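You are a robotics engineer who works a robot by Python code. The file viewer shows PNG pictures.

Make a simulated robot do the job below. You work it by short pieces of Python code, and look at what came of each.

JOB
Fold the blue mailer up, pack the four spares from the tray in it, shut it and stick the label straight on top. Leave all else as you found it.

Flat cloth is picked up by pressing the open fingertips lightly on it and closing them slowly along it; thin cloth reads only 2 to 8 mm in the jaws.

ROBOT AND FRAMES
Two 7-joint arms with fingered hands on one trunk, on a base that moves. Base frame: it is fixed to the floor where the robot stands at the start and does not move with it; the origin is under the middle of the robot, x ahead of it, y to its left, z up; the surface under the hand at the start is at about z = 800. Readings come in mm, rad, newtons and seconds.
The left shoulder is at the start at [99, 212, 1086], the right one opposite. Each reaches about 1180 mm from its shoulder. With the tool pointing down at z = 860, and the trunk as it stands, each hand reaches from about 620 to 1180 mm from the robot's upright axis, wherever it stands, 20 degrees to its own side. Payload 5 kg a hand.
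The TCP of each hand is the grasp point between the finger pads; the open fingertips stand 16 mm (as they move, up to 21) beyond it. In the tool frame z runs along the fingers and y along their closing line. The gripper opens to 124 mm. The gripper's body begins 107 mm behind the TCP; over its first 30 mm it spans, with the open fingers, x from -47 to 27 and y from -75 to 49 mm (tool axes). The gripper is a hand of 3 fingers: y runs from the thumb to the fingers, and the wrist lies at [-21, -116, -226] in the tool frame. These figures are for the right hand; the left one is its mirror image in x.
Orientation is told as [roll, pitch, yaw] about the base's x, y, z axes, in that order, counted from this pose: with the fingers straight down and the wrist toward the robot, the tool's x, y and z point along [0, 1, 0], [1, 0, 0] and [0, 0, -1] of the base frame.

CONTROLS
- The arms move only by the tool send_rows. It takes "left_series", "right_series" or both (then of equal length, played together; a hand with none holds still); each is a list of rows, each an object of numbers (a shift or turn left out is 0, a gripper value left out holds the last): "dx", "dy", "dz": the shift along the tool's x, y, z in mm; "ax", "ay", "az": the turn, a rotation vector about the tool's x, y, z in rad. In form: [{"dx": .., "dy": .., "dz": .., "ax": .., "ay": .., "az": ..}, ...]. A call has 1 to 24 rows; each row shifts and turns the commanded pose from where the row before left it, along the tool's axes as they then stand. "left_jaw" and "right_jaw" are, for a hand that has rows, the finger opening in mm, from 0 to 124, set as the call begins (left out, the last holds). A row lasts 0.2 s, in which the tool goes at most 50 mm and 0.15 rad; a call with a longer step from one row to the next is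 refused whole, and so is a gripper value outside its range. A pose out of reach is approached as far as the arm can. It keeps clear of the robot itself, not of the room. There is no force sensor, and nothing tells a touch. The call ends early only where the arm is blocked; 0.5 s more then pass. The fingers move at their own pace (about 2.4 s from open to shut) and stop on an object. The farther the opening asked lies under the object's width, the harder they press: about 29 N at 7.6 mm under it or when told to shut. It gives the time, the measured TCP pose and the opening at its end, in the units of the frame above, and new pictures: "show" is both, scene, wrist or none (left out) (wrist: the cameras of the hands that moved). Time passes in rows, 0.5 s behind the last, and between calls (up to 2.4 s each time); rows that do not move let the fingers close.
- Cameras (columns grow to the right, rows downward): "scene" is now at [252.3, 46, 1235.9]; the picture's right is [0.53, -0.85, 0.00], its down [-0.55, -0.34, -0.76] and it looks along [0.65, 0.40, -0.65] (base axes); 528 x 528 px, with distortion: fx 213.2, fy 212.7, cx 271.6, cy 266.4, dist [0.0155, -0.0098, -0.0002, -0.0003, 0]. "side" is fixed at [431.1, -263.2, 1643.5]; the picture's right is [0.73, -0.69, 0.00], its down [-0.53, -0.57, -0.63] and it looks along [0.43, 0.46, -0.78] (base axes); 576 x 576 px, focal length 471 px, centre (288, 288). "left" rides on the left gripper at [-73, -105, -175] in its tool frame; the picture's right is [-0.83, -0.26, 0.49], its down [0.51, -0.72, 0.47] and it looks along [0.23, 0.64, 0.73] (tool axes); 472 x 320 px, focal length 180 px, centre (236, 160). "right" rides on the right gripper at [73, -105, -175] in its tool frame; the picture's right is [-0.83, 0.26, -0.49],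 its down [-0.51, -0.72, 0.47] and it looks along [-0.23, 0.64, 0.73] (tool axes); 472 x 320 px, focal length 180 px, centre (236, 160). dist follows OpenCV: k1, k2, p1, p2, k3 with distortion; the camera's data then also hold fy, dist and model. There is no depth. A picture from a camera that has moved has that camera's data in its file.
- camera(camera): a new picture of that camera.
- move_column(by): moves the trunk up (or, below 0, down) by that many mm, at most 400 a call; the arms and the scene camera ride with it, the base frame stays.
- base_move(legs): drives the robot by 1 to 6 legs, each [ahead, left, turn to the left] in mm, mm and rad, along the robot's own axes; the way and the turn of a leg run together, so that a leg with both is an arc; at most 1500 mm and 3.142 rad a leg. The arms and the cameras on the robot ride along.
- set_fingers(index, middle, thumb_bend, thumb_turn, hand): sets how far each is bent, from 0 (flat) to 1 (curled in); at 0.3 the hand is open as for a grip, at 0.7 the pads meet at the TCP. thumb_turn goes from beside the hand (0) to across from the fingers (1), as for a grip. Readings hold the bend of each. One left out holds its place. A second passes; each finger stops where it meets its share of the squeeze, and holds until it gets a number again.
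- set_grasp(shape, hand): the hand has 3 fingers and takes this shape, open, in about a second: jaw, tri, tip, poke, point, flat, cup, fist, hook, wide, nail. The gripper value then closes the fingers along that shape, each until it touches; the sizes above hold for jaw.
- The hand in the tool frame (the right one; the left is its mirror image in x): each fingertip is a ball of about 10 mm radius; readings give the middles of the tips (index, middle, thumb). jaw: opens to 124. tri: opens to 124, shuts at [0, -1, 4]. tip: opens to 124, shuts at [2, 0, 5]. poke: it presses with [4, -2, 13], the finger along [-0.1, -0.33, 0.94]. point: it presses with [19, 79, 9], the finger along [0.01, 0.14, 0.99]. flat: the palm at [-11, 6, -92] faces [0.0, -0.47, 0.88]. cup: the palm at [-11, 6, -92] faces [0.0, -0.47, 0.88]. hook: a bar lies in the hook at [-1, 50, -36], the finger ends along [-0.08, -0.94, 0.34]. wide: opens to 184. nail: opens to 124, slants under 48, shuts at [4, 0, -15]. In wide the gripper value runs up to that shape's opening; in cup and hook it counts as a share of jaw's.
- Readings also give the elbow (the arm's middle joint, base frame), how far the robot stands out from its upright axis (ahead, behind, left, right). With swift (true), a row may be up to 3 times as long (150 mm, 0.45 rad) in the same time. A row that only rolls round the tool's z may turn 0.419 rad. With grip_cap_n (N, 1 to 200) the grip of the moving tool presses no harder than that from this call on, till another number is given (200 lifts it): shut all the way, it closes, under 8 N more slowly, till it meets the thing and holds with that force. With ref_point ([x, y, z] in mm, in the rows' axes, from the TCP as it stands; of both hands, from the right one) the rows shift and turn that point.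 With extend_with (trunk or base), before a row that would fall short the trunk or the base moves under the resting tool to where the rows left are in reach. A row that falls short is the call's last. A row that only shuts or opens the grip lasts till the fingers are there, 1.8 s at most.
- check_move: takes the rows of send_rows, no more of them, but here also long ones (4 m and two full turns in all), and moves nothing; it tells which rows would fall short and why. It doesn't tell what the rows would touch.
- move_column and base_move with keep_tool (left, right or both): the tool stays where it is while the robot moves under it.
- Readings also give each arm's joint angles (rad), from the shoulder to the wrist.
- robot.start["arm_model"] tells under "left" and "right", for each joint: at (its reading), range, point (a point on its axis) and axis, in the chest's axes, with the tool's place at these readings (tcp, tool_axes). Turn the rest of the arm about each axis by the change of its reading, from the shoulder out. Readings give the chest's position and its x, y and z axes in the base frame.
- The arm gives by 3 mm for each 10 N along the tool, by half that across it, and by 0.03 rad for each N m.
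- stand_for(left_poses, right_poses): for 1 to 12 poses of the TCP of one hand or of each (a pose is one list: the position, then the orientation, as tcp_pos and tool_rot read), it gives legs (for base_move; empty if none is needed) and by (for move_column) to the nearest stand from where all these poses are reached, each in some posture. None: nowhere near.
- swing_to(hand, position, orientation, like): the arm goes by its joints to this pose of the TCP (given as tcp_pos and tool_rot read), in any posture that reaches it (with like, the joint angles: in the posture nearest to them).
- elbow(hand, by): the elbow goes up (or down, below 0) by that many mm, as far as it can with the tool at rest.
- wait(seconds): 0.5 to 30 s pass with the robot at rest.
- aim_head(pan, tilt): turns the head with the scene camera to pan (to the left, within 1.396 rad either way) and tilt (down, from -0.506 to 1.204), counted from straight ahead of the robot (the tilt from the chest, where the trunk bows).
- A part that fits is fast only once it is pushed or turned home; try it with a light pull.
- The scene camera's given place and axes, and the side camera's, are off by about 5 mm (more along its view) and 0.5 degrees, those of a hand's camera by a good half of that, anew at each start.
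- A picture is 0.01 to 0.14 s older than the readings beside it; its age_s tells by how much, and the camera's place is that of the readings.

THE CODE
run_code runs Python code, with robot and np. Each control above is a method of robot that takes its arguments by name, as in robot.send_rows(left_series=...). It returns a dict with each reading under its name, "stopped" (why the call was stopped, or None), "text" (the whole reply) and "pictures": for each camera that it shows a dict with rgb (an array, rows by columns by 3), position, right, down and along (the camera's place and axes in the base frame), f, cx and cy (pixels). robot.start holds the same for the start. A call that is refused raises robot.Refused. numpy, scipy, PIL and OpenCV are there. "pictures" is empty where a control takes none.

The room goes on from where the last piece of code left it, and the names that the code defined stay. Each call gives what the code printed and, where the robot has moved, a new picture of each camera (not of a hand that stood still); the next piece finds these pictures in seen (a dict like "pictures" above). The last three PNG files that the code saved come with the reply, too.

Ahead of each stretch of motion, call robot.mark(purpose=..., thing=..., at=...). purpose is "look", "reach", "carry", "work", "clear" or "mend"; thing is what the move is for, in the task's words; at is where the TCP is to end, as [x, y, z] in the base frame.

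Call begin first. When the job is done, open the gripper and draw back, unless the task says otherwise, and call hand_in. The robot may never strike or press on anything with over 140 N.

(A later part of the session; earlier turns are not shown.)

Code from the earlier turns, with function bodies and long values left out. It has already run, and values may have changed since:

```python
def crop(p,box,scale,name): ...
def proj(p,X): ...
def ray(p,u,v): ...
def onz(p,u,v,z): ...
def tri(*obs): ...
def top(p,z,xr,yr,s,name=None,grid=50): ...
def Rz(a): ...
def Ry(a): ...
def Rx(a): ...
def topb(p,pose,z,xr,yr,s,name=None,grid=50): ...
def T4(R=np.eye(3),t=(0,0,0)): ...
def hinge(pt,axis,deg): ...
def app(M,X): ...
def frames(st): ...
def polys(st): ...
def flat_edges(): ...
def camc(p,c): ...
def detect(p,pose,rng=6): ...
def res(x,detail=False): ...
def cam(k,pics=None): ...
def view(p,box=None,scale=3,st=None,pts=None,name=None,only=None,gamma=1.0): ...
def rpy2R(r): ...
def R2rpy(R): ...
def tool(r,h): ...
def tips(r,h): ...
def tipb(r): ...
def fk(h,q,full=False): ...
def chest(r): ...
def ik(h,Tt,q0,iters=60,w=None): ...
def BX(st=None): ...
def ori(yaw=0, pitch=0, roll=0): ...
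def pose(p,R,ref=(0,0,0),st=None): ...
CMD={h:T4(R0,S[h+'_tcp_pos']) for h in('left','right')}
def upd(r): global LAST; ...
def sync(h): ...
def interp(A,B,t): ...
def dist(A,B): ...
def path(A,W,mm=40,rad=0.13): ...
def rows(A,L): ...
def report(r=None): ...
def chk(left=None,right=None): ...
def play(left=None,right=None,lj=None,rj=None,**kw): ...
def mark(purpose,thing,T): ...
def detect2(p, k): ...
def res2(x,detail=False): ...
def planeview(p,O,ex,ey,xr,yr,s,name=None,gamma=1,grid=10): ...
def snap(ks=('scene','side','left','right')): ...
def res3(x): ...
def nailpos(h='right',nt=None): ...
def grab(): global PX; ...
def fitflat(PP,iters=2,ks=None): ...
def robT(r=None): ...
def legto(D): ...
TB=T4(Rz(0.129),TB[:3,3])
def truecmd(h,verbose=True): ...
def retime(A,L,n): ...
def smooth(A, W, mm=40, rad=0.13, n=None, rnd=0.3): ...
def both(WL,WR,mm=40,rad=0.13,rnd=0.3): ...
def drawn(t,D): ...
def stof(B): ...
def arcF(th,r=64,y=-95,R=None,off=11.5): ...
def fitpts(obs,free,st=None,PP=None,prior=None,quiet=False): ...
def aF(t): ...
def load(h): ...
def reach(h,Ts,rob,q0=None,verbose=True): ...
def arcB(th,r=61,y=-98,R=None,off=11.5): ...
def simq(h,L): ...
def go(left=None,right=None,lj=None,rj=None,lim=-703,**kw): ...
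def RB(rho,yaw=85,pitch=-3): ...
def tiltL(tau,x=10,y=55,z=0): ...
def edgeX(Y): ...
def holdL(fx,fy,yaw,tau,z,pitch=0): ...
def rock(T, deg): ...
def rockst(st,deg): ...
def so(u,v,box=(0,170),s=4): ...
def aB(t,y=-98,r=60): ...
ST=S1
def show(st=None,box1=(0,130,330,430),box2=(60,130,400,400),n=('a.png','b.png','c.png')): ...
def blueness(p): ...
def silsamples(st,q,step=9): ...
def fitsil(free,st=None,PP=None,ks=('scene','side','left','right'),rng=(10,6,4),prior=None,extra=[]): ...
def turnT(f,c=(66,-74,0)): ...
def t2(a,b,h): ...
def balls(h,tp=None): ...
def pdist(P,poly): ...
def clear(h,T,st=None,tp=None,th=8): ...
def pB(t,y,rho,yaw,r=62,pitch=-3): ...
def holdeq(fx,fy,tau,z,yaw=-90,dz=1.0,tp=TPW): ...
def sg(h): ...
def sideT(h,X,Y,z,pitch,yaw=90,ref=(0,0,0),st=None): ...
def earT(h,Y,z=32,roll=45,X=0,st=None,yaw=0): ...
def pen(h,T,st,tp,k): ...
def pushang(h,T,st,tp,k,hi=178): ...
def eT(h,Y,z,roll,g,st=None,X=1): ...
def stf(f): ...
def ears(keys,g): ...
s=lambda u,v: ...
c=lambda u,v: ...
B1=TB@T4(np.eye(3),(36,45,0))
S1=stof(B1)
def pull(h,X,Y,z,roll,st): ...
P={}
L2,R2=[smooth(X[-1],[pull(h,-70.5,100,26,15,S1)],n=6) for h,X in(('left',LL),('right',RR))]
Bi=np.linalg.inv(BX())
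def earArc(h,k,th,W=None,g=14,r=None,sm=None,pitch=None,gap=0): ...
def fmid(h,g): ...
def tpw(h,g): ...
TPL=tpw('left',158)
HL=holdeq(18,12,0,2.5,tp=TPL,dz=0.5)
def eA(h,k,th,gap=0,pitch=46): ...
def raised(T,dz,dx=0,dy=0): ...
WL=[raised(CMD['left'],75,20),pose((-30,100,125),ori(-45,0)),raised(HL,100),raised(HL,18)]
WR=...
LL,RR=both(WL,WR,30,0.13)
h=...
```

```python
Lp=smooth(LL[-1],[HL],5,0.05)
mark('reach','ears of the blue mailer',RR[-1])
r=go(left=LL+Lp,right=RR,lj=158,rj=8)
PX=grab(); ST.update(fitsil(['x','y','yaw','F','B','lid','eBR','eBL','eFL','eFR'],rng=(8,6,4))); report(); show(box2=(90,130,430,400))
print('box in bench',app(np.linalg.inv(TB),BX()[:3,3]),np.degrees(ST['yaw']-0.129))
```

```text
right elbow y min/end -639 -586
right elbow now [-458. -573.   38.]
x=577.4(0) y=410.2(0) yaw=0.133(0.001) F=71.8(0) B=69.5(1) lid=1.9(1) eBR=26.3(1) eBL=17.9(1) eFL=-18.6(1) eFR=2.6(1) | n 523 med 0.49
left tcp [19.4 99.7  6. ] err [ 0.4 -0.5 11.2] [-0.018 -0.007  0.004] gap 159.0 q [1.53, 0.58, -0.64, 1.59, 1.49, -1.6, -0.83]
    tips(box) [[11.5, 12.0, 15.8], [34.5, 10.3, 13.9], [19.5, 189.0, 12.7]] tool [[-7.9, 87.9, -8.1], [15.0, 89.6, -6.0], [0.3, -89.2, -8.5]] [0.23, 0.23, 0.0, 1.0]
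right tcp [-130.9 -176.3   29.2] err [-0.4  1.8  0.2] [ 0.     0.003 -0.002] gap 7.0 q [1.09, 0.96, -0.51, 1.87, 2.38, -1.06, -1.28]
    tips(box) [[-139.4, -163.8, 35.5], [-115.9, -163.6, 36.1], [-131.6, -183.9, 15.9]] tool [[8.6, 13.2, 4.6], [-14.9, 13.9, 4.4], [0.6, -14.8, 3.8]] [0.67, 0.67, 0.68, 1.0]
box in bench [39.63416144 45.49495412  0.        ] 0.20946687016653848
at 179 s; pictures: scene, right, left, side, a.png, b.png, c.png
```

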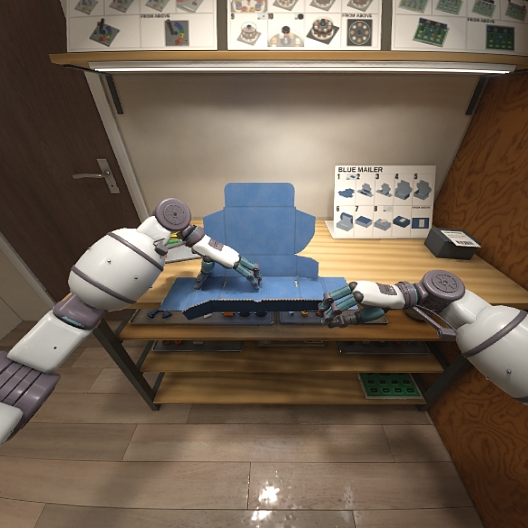

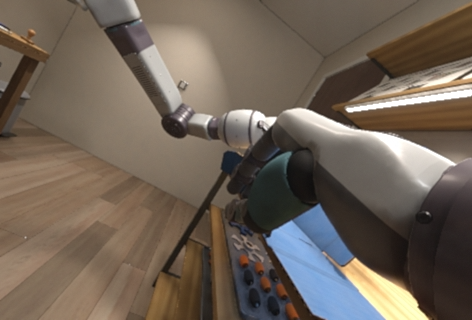

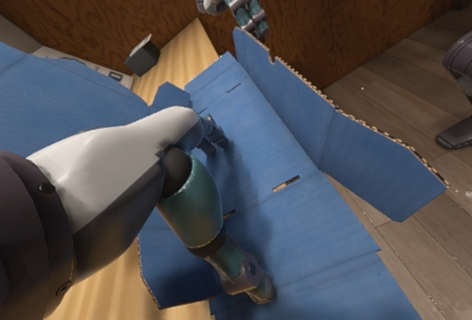

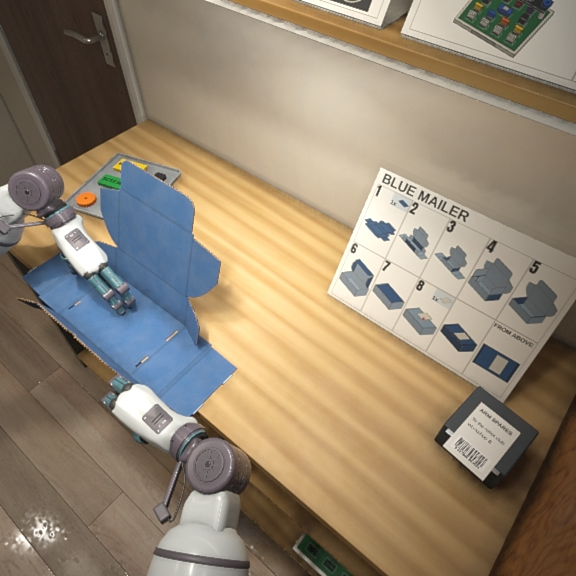

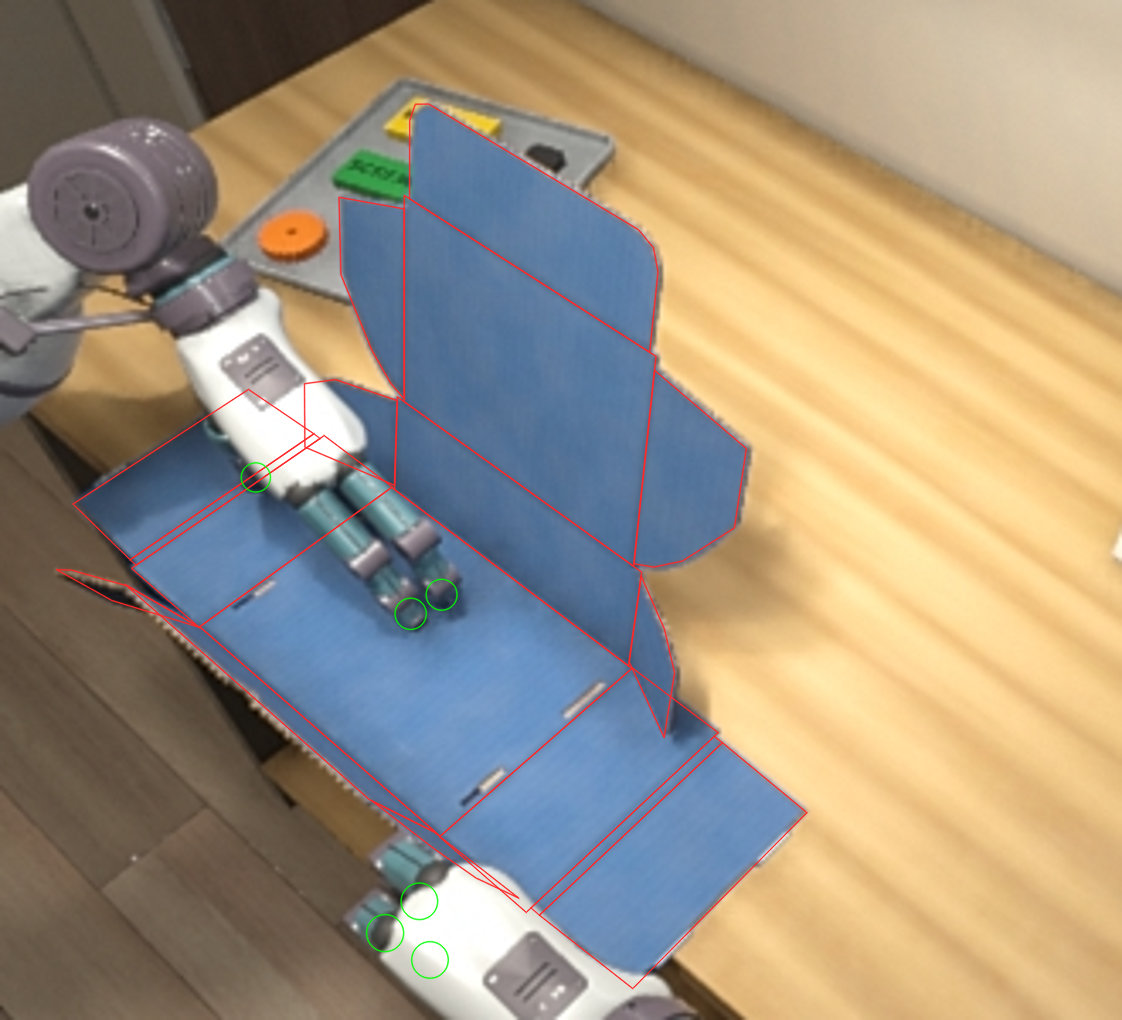

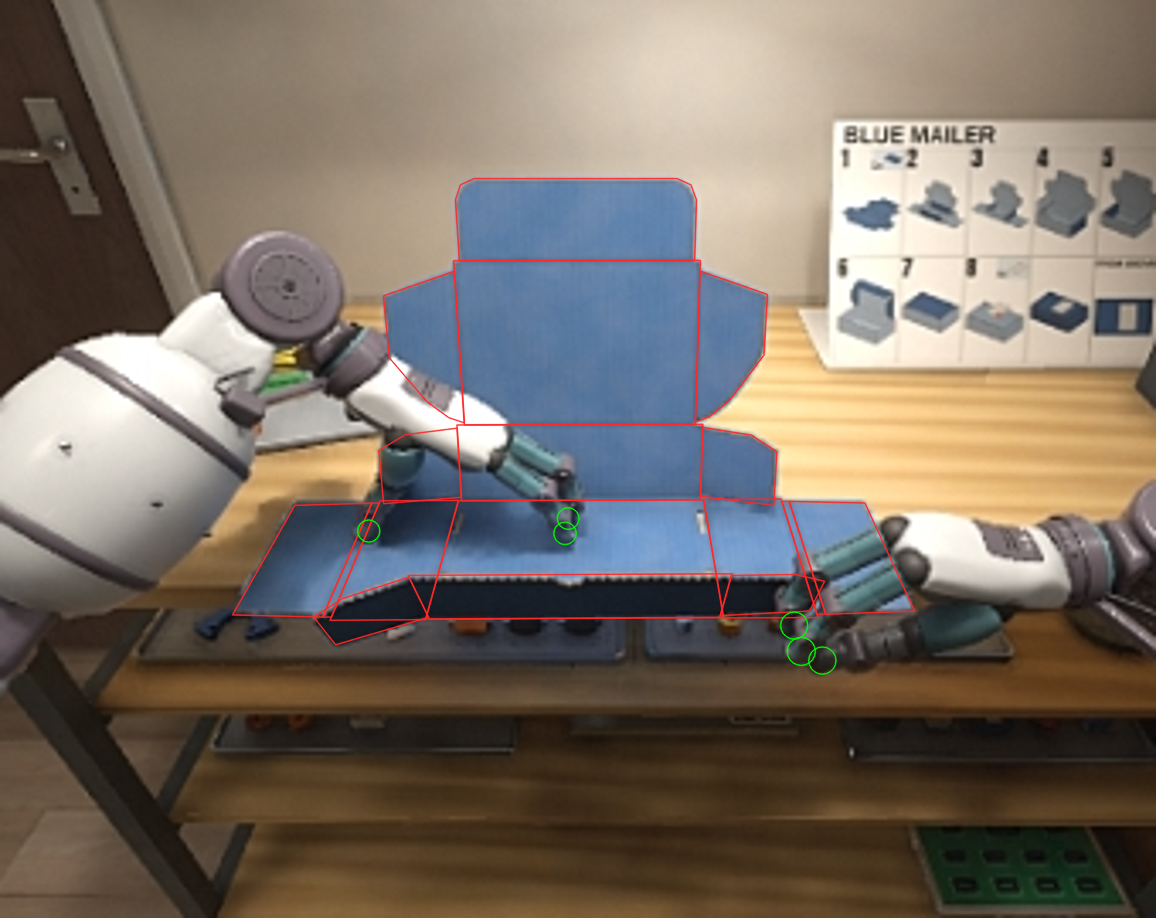

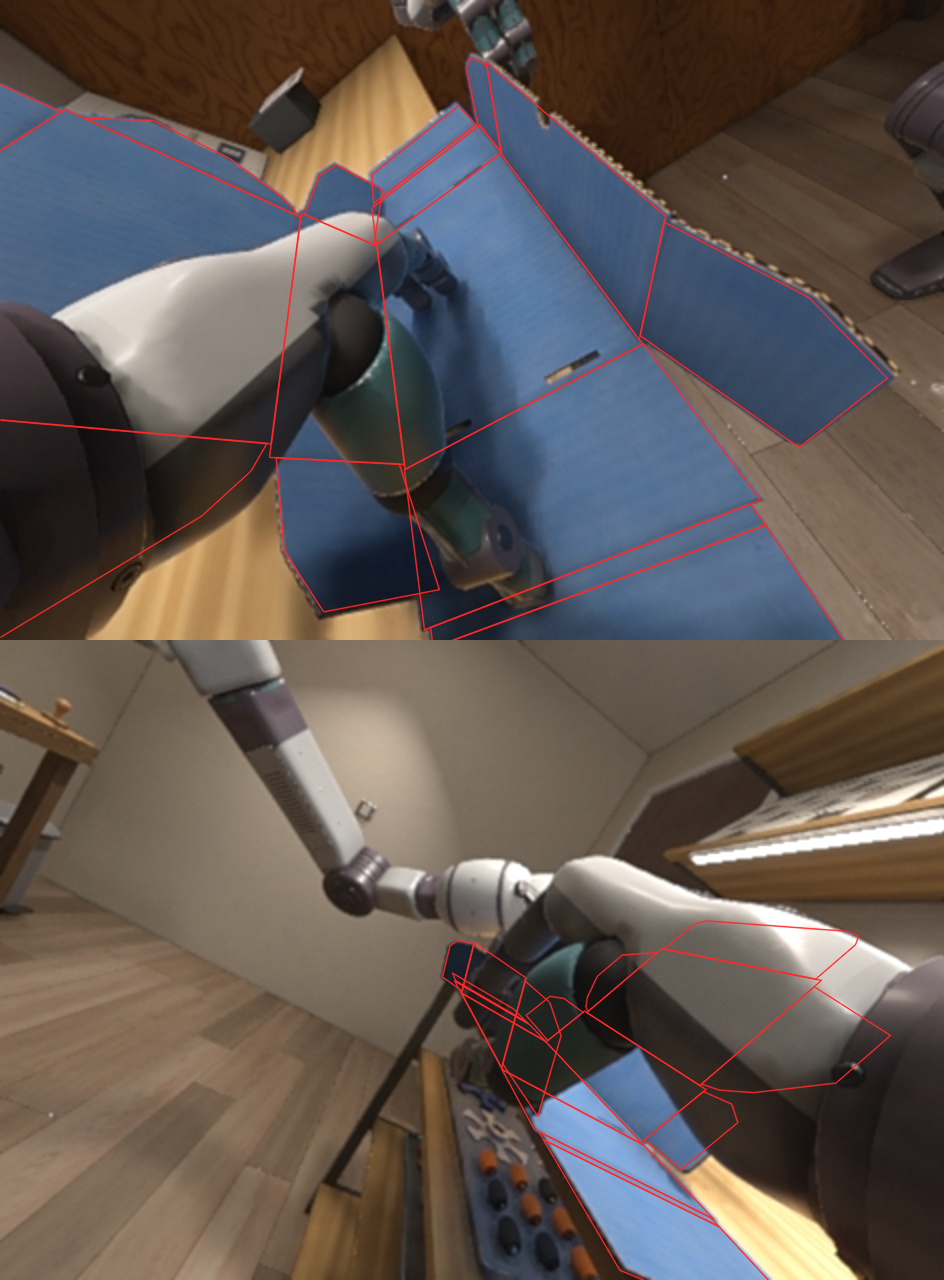

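```python
Bi=np.linalg.inv(BX())
RR=smooth(CMD['right'],[eA('right','eFR',t) for t in(8,25,45,60,75,90,105,120,135,148,158)],13,0.1)
mark('work','front right ear of the blue mailer',RR[-1])
r=go(right=RR+[RR[-1]]*5)
PX=grab(); st=fitsil(['x','y','yaw','F','B','lid','eBR','eFR'],dict(ST,eFR=155,F=66),rng=(8,6,4)); report(); show(st,box2=(90,130,430,400))
```

```text
right elbow y min/end -569 -498
right elbow now [-361. -501.   15.]
x=613.6(0) y=422.7(0) yaw=0.355(0.002) F=93.3(0) B=70.5(1) lid=0.1(1) eBR=25.5(1) eFR=158.1(5) | n 512 med 0.46
left tcp [ 20.3 101.7   4.5] err [1.2 1.5 9.7] [-0.01  -0.003  0.013] gap 159.0 q [1.54, 0.58, -0.64, 1.59, 1.49, -1.6, -0.82]
    tips(box) [[13.0, 17.1, 11.7], [38.3, 12.2, 13.3], [18.9, 191.9, 10.9]] tool [[-8.1, 84.6, -6.2], [17.1, 89.8, -7.7], [-0.4, -90.1, -7.5]] [0.25, 0.22, 0.0, 1.0]
right tcp [-49.2 -87.2  29.4] err [ 0.9 -0.3 -1.4] [ 0.    -0.    -0.002] gap 7.5 q [1.31, 0.74, -0.66, 1.7, 2.24, -1.04, -1.2]
    tips(box) [[-57.8, -74.7, 35.7], [-32.9, -76.1, 35.7], [-49.8, -94.7, 16.1]] tool [[8.6, 13.2, 4.6], [-16.3, 12.3, 3.6], [0.6, -14.8, 3.8]] [0.67, 0.69, 0.68, 1.0]
at 183 s; pictures: scene, right, side, a.png, b.png, c.png
```

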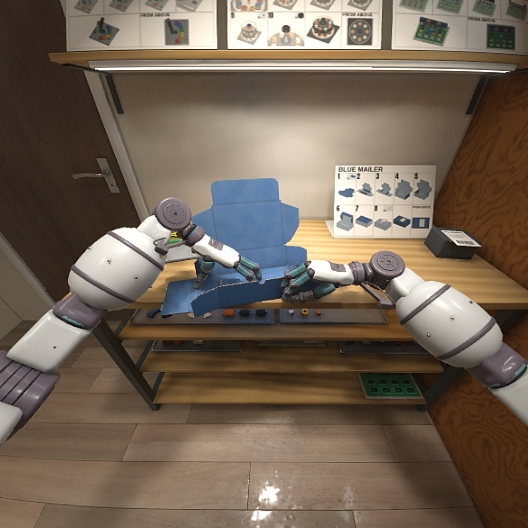

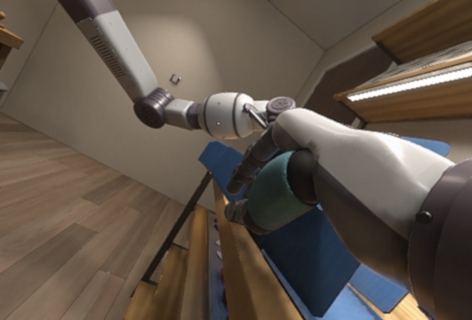

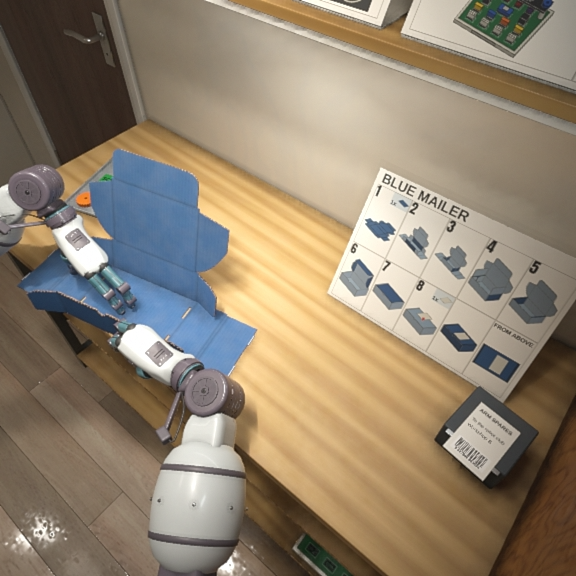

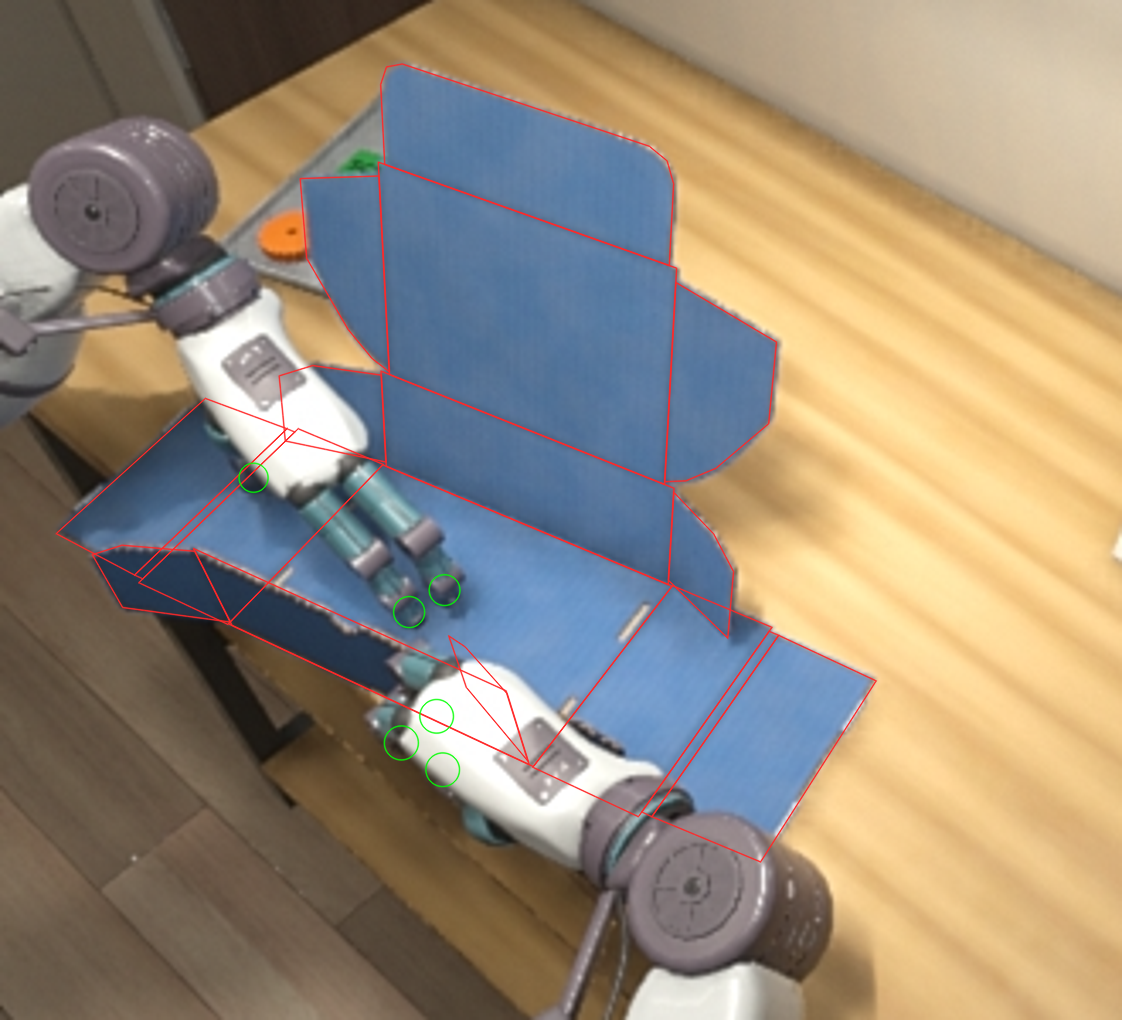

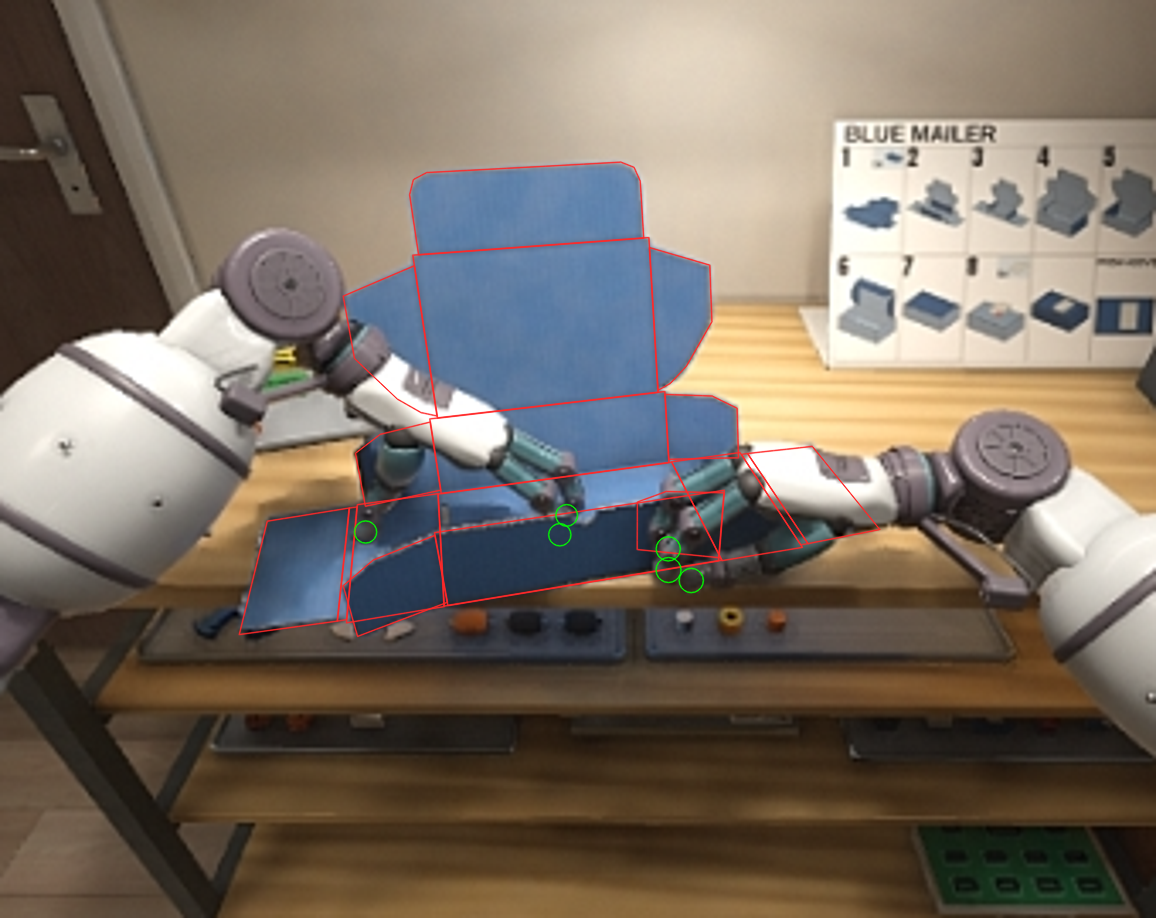

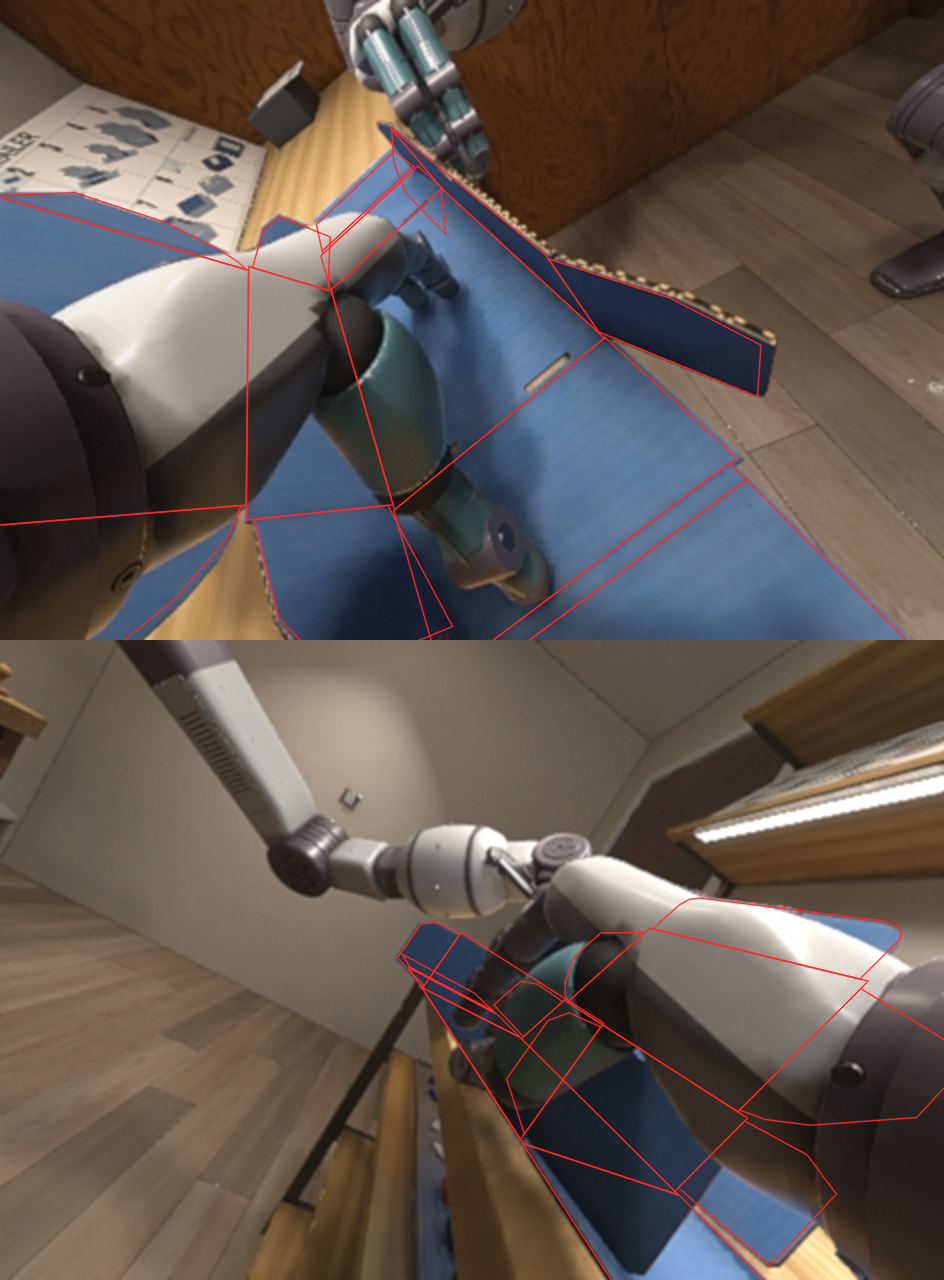

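```python
ST.update(fitsil(['x','y','yaw','F','B','lid','eBR','eFR','eFL'],dict(st,eFR=5),rng=(8,6,4))); Bi=np.linalg.inv(BX())
print('box in bench',app(np.linalg.inv(TB),BX()[:3,3]),np.degrees(ST['yaw']-0.129)); report()
def tpf(h):
    m=1 if h=='right' else -1; return [(19*m,126,-27),(-15*m,131,-24),(52*m,-10,-35)]
def flatArc(h,k,th,gap=0,pitch=-6,W=None):
    wall='F' if k[1]=='F' else 'B'; W=(ST[wall] if W is None else W)+np.interp(th,[0,30,90,150],[0,5,0,-7])
    r=np.interp(th,[0,40,90,150],[24,16,11,11]); sm=np.interp(th,[20,60,90,130],[56,50,50,60])
    Fm=frames(dict(ST,**{wall:W,k:th}))[k]; c=abs(np.cos(np.radians(th))); tp=np.array(tpf(h))
    p=app(Bi@Fm,((-1 if wall=='F' else 1)*(76.5+r),sg(h)*(116.6+sm),-(12.5+15*c+gap)))
    return sideT(h,p[0],abs(p[1]),max(p[2],21),pitch,ref=(0,130,-25))
h='right'; S_=dict(ST,F=76)
for k,wall,W in(('eFR','F',76),('eBR','B',70)):
    for th,gap in((ST[k],14),(ST[k]+5,0),(45,0),(70,0),(90,0),(120,0),(140,0),(152,0)):
        T=flatArc(h,k,th,gap,W=W); s_=dict(S_,**{k:th,wall:W+np.interp(th,[0,30,90,150],[0,5,0,-7])})
        if k=='eBR': s_['eFR']=86
        print(k,round(th),np.round(app(Bi@T,tpf(h))).tolist(),clear(h,T,s_,tpf(h),6))
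show(box2=(90,130,430,400))
```

```text
x=613.6(0) y=423.0(0) yaw=0.354(0.002) F=93.4(0) B=70.7(1) lid=-0.2(1) eBR=25.4(1) eFR=2.7(2) eFL=-19.7(1) | n 519 med 0.49
box in bench [77.25883287 53.48823317  0.        ] 12.871196400069707
left tcp [ 3.6 95.4  4.5] err [1.5 1.2 9.7] [-0.011 -0.001  0.013] gap 159.0 q [1.54, 0.58, -0.64, 1.59, 1.49, -1.6, -0.82]
    tips(box) [[-22.0, 14.4, 11.7], [1.5, 4.1, 13.3], [22.1, 183.6, 10.9]] tool [[-8.1, 84.6, -6.2], [17.1, 89.8, -7.7], [-0.4, -90.1, -7.5]] [0.25, 0.22, 0.0, 1.0]
right tcp [-105.6  -73.7   29.4] err [ 0.9 -0.5 -1.4] [ 0.    -0.    -0.002] gap 7.5 q [1.31, 0.74, -0.66, 1.7, 2.24, -1.04, -1.2]
    tips(box) [[-111.2, -59.6, 35.7], [-87.2, -66.4, 35.7], [-107.8, -80.9, 16.1]] tool [[8.6, 13.2, 4.6], [-16.3, 12.3, 3.6], [0.6, -14.8, 3.8]] [0.67, 0.69, 0.68, 1.0]
eFR 3 [[-139.0, -178.0, 23.0], [-105.0, -174.0, 20.0], [-172.0, -313.0, 46.0]] 
eFR 8 [[-120.0, -180.0, 23.0], [-86.0, -175.0, 20.0], [-153.0, -314.0, 46.0]] eFR:midD+0,midT+1
eFR 45 [[-78.0, -174.0, 23.0], [-44.0, -169.0, 20.0], [-111.0, -308.0, 46.0]] eFR:midD+6,midT+1
eFR 70 [[-58.0, -154.0, 26.0], [-24.0, -149.0, 22.0], [-91.0, -288.0, 48.0]] eFR:midT+0
eFR 90 [[-50.0, -133.0, 27.0], [-16.0, -128.0, 24.0], [-83.0, -267.0, 49.0]] eFR:idxT+5,midT+0
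eFR 120 [[-42.0, -109.0, 33.0], [-8.0, -104.0, 29.0], [-75.0, -243.0, 55.0]] eFR:idxT+3
eFR 140 [[-46.0, -90.0, 34.0], [-12.0, -85.0, 31.0], [-79.0, -224.0, 56.0]] eFR:idxT+2
eFR 152 [[-52.0, -80.0, 33.0], [-18.0, -75.0, 29.0], [-85.0, -214.0, 55.0]] eFR:idxT+1
eBR 25 [[75.0, -187.0, 23.0], [109.0, -183.0, 20.0], [42.0, -322.0, 46.0]] 
eBR 30 [[57.0, -180.0, 23.0], [91.0, -176.0, 20.0], [24.0, -315.0, 46.0]] eBR:idxD+1,idxT-1
eBR 45 [[42.0, -174.0, 25.0], [76.0, -169.0, 21.0], [9.0, -308.0, 47.0]] eBR:idxD+4,idxT+1
eBR 70 [[23.0, -154.0, 30.0], [57.0, -149.0, 26.0], [-10.0, -288.0, 52.0]] eBR:idxT+3
eBR 90 [[14.0, -133.0, 32.0], [48.0, -128.0, 28.0], [-19.0, -267.0, 54.0]] eBR:idxT+5,midT+0
eBR 120 [[7.0, -109.0, 38.0], [41.0, -104.0, 35.0], [-26.0, -243.0, 60.0]] eBR:midT+1
eBR 140 [[11.0, -90.0, 39.0], [45.0, -85.0, 36.0], [-22.0, -224.0, 61.0]] eBR:midT+1
eBR 152 [[17.0, -80.0, 37.0], [51.0, -75.0, 34.0], [-16.0, -214.0, 59.0]] eBR:midT+2
at 183 s; pictures: a.png, b.png, c.png
```

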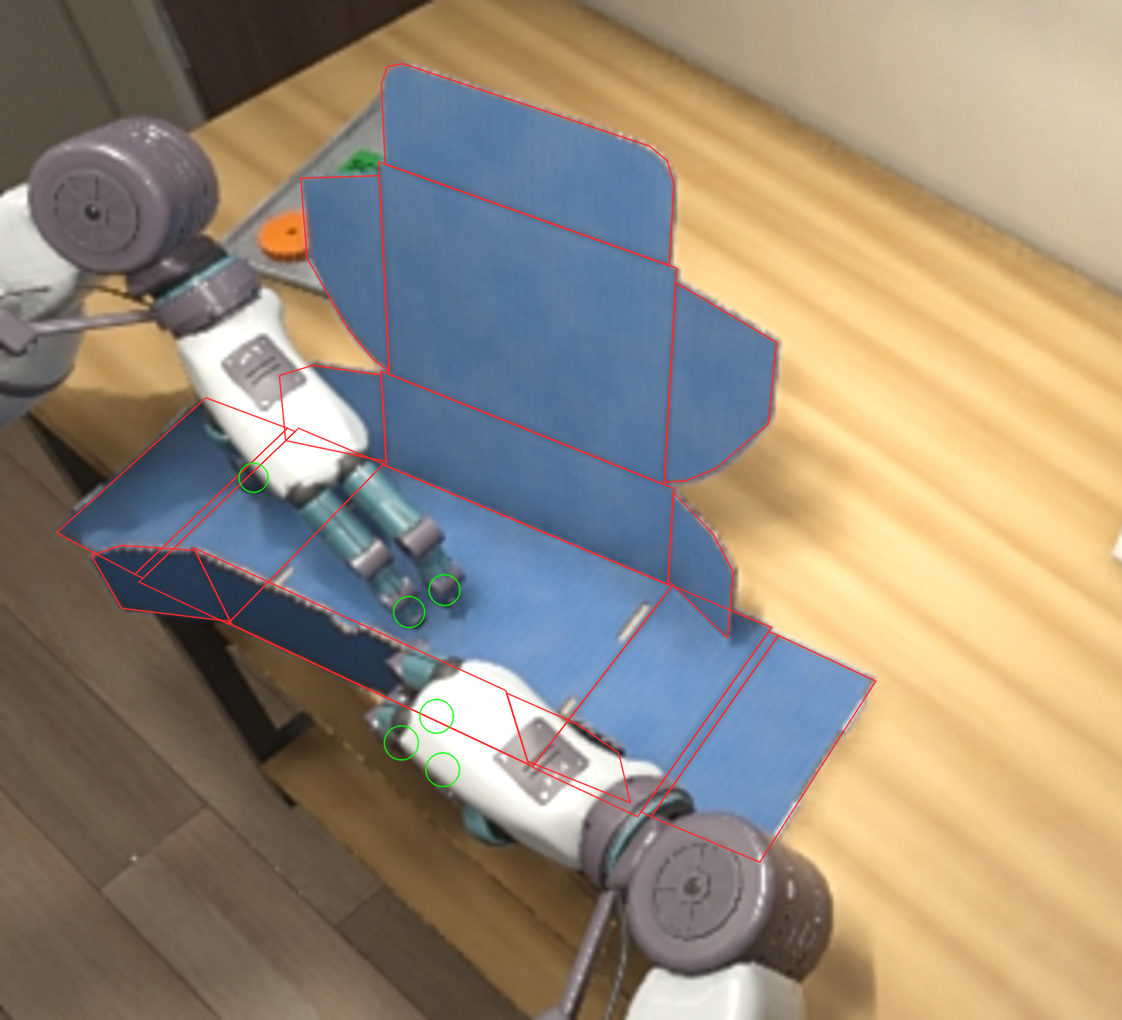

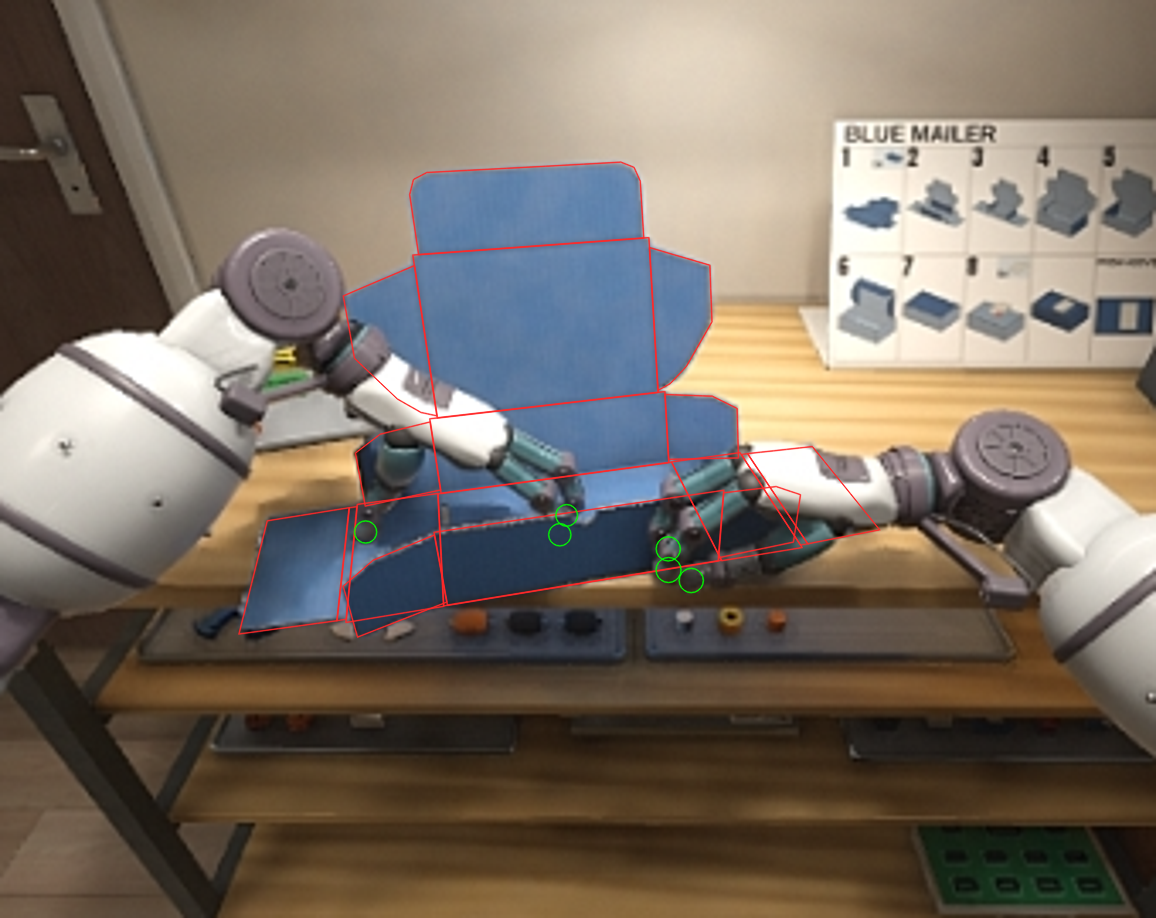

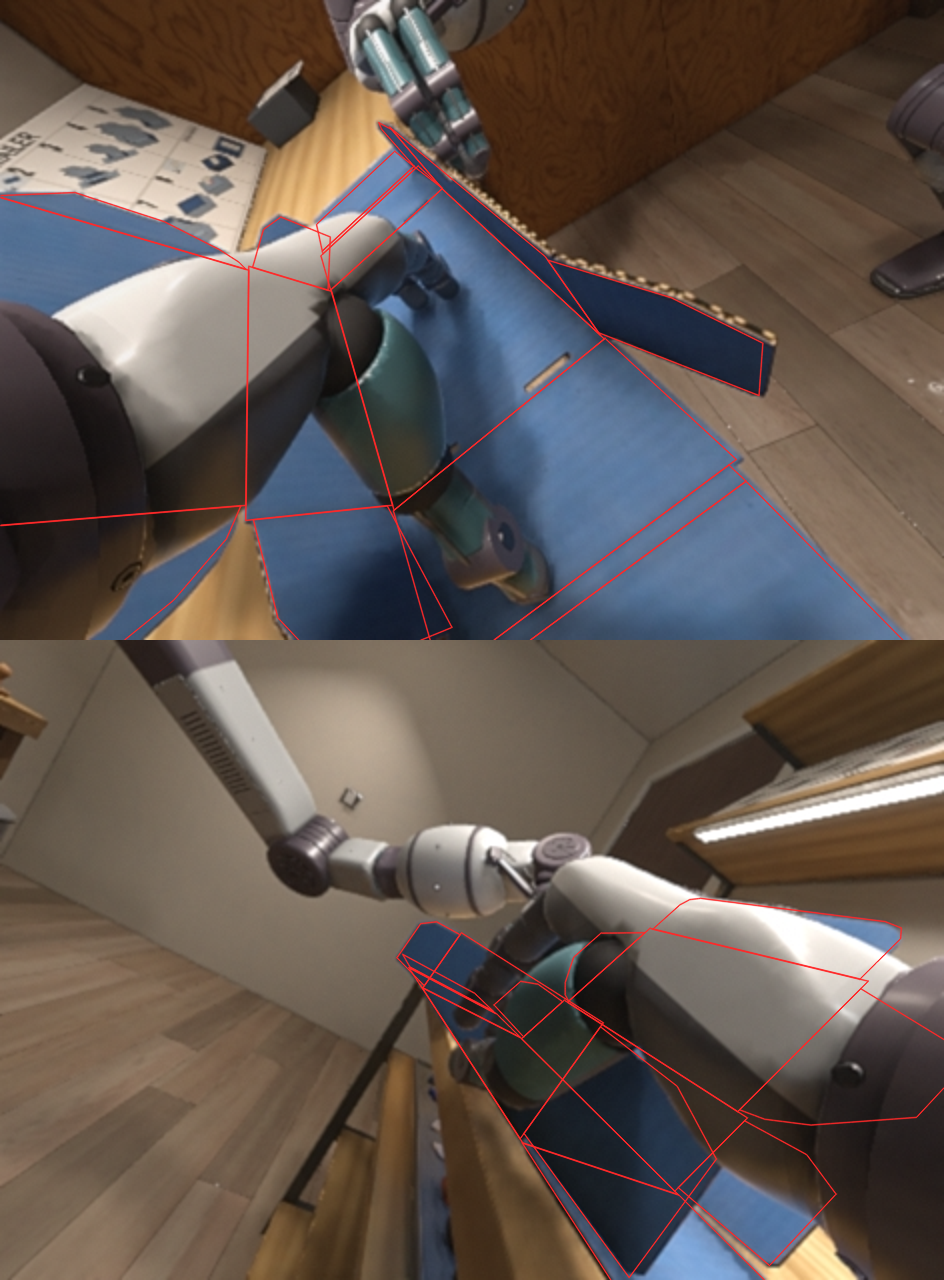

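```python
ST['F']=76
S0=flatArc('right','eFR',3,14)
HL=holdeq(10,-38,0,-3.5,tp=TPL,dz=2.5)
RR=smooth(CMD['right'],[raised(CMD['right'],5,-38,-5),raised(CMD['right'],25,-45,-110),raised(S0,35,0,-10)],30,0.12)
LL=[CMD['left']]*3+smooth(CMD['left'],[raised(CMD['left'],22),raised(HL,28)],16,0.05); LL+=smooth(LL[-1],[HL],7,0.05)
for T in RR: print(clear('right',T,None,tpw('right',8)),end='|')
mark('mend','front right ear of the blue mailer',S0)
r=go(left=LL,right=RR)
upd(robot.set_grasp(shape='flat',hand='right'))
PX=grab(); ST.update(fitsil(['x','y','yaw','F','B','lid','eBR','eFR','eFL'],rng=(10,8,6,4))); Bi=np.linalg.inv(BX()); report(); show(box2=(90,130,430,400))
```

```text
||||||||||||right elbow y min/end -564 -547
right elbow now [-314. -546.  158.]
x=614.4(0) y=422.2(0) yaw=0.354(0.002) F=78.2(0) B=70.0(1) lid=1.3(1) eBR=27.5(1) eFR=4.2(1) eFL=-18.7(1) | n 481 med 0.49
left tcp [ 9.5 51.   4.2] err [-0.1 -0.5 14.3] [-0.031 -0.013  0.002] gap 158.0 q [1.54, 0.54, -0.66, 1.63, 1.35, -1.49, -0.59]
    tips(box) [[0.9, -37.1, 12.7], [25.8, -38.0, 12.0], [8.7, 141.1, 9.5]] tool [[-8.7, 88.3, -6.8], [16.2, 89.2, -5.7], [-0.6, -89.9, -7.2]] [0.23, 0.23, 0.0, 1.0]
right tcp [-119.9 -313.6   44.4] err [ 0.2  2.  -0.3] [ 0.001 -0.005 -0.005] gap 119.1 q [1.74, 0.88, -0.88, 1.55, 1.78, -1.68, -1.16]
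    tips(box) [[-135.2, -197.4, 57.9], [-104.0, -184.1, 50.8], [-176.1, -241.9, 92.6]] tool [[15.9, 114.1, -25.6], [-15.2, 128.2, -19.7], [56.4, 66.0, -55.6]] [0.03, 0.02, 0.34, 0.2]
at 187 s; pictures: scene, right, left, side, a.png, b.png, c.png
```

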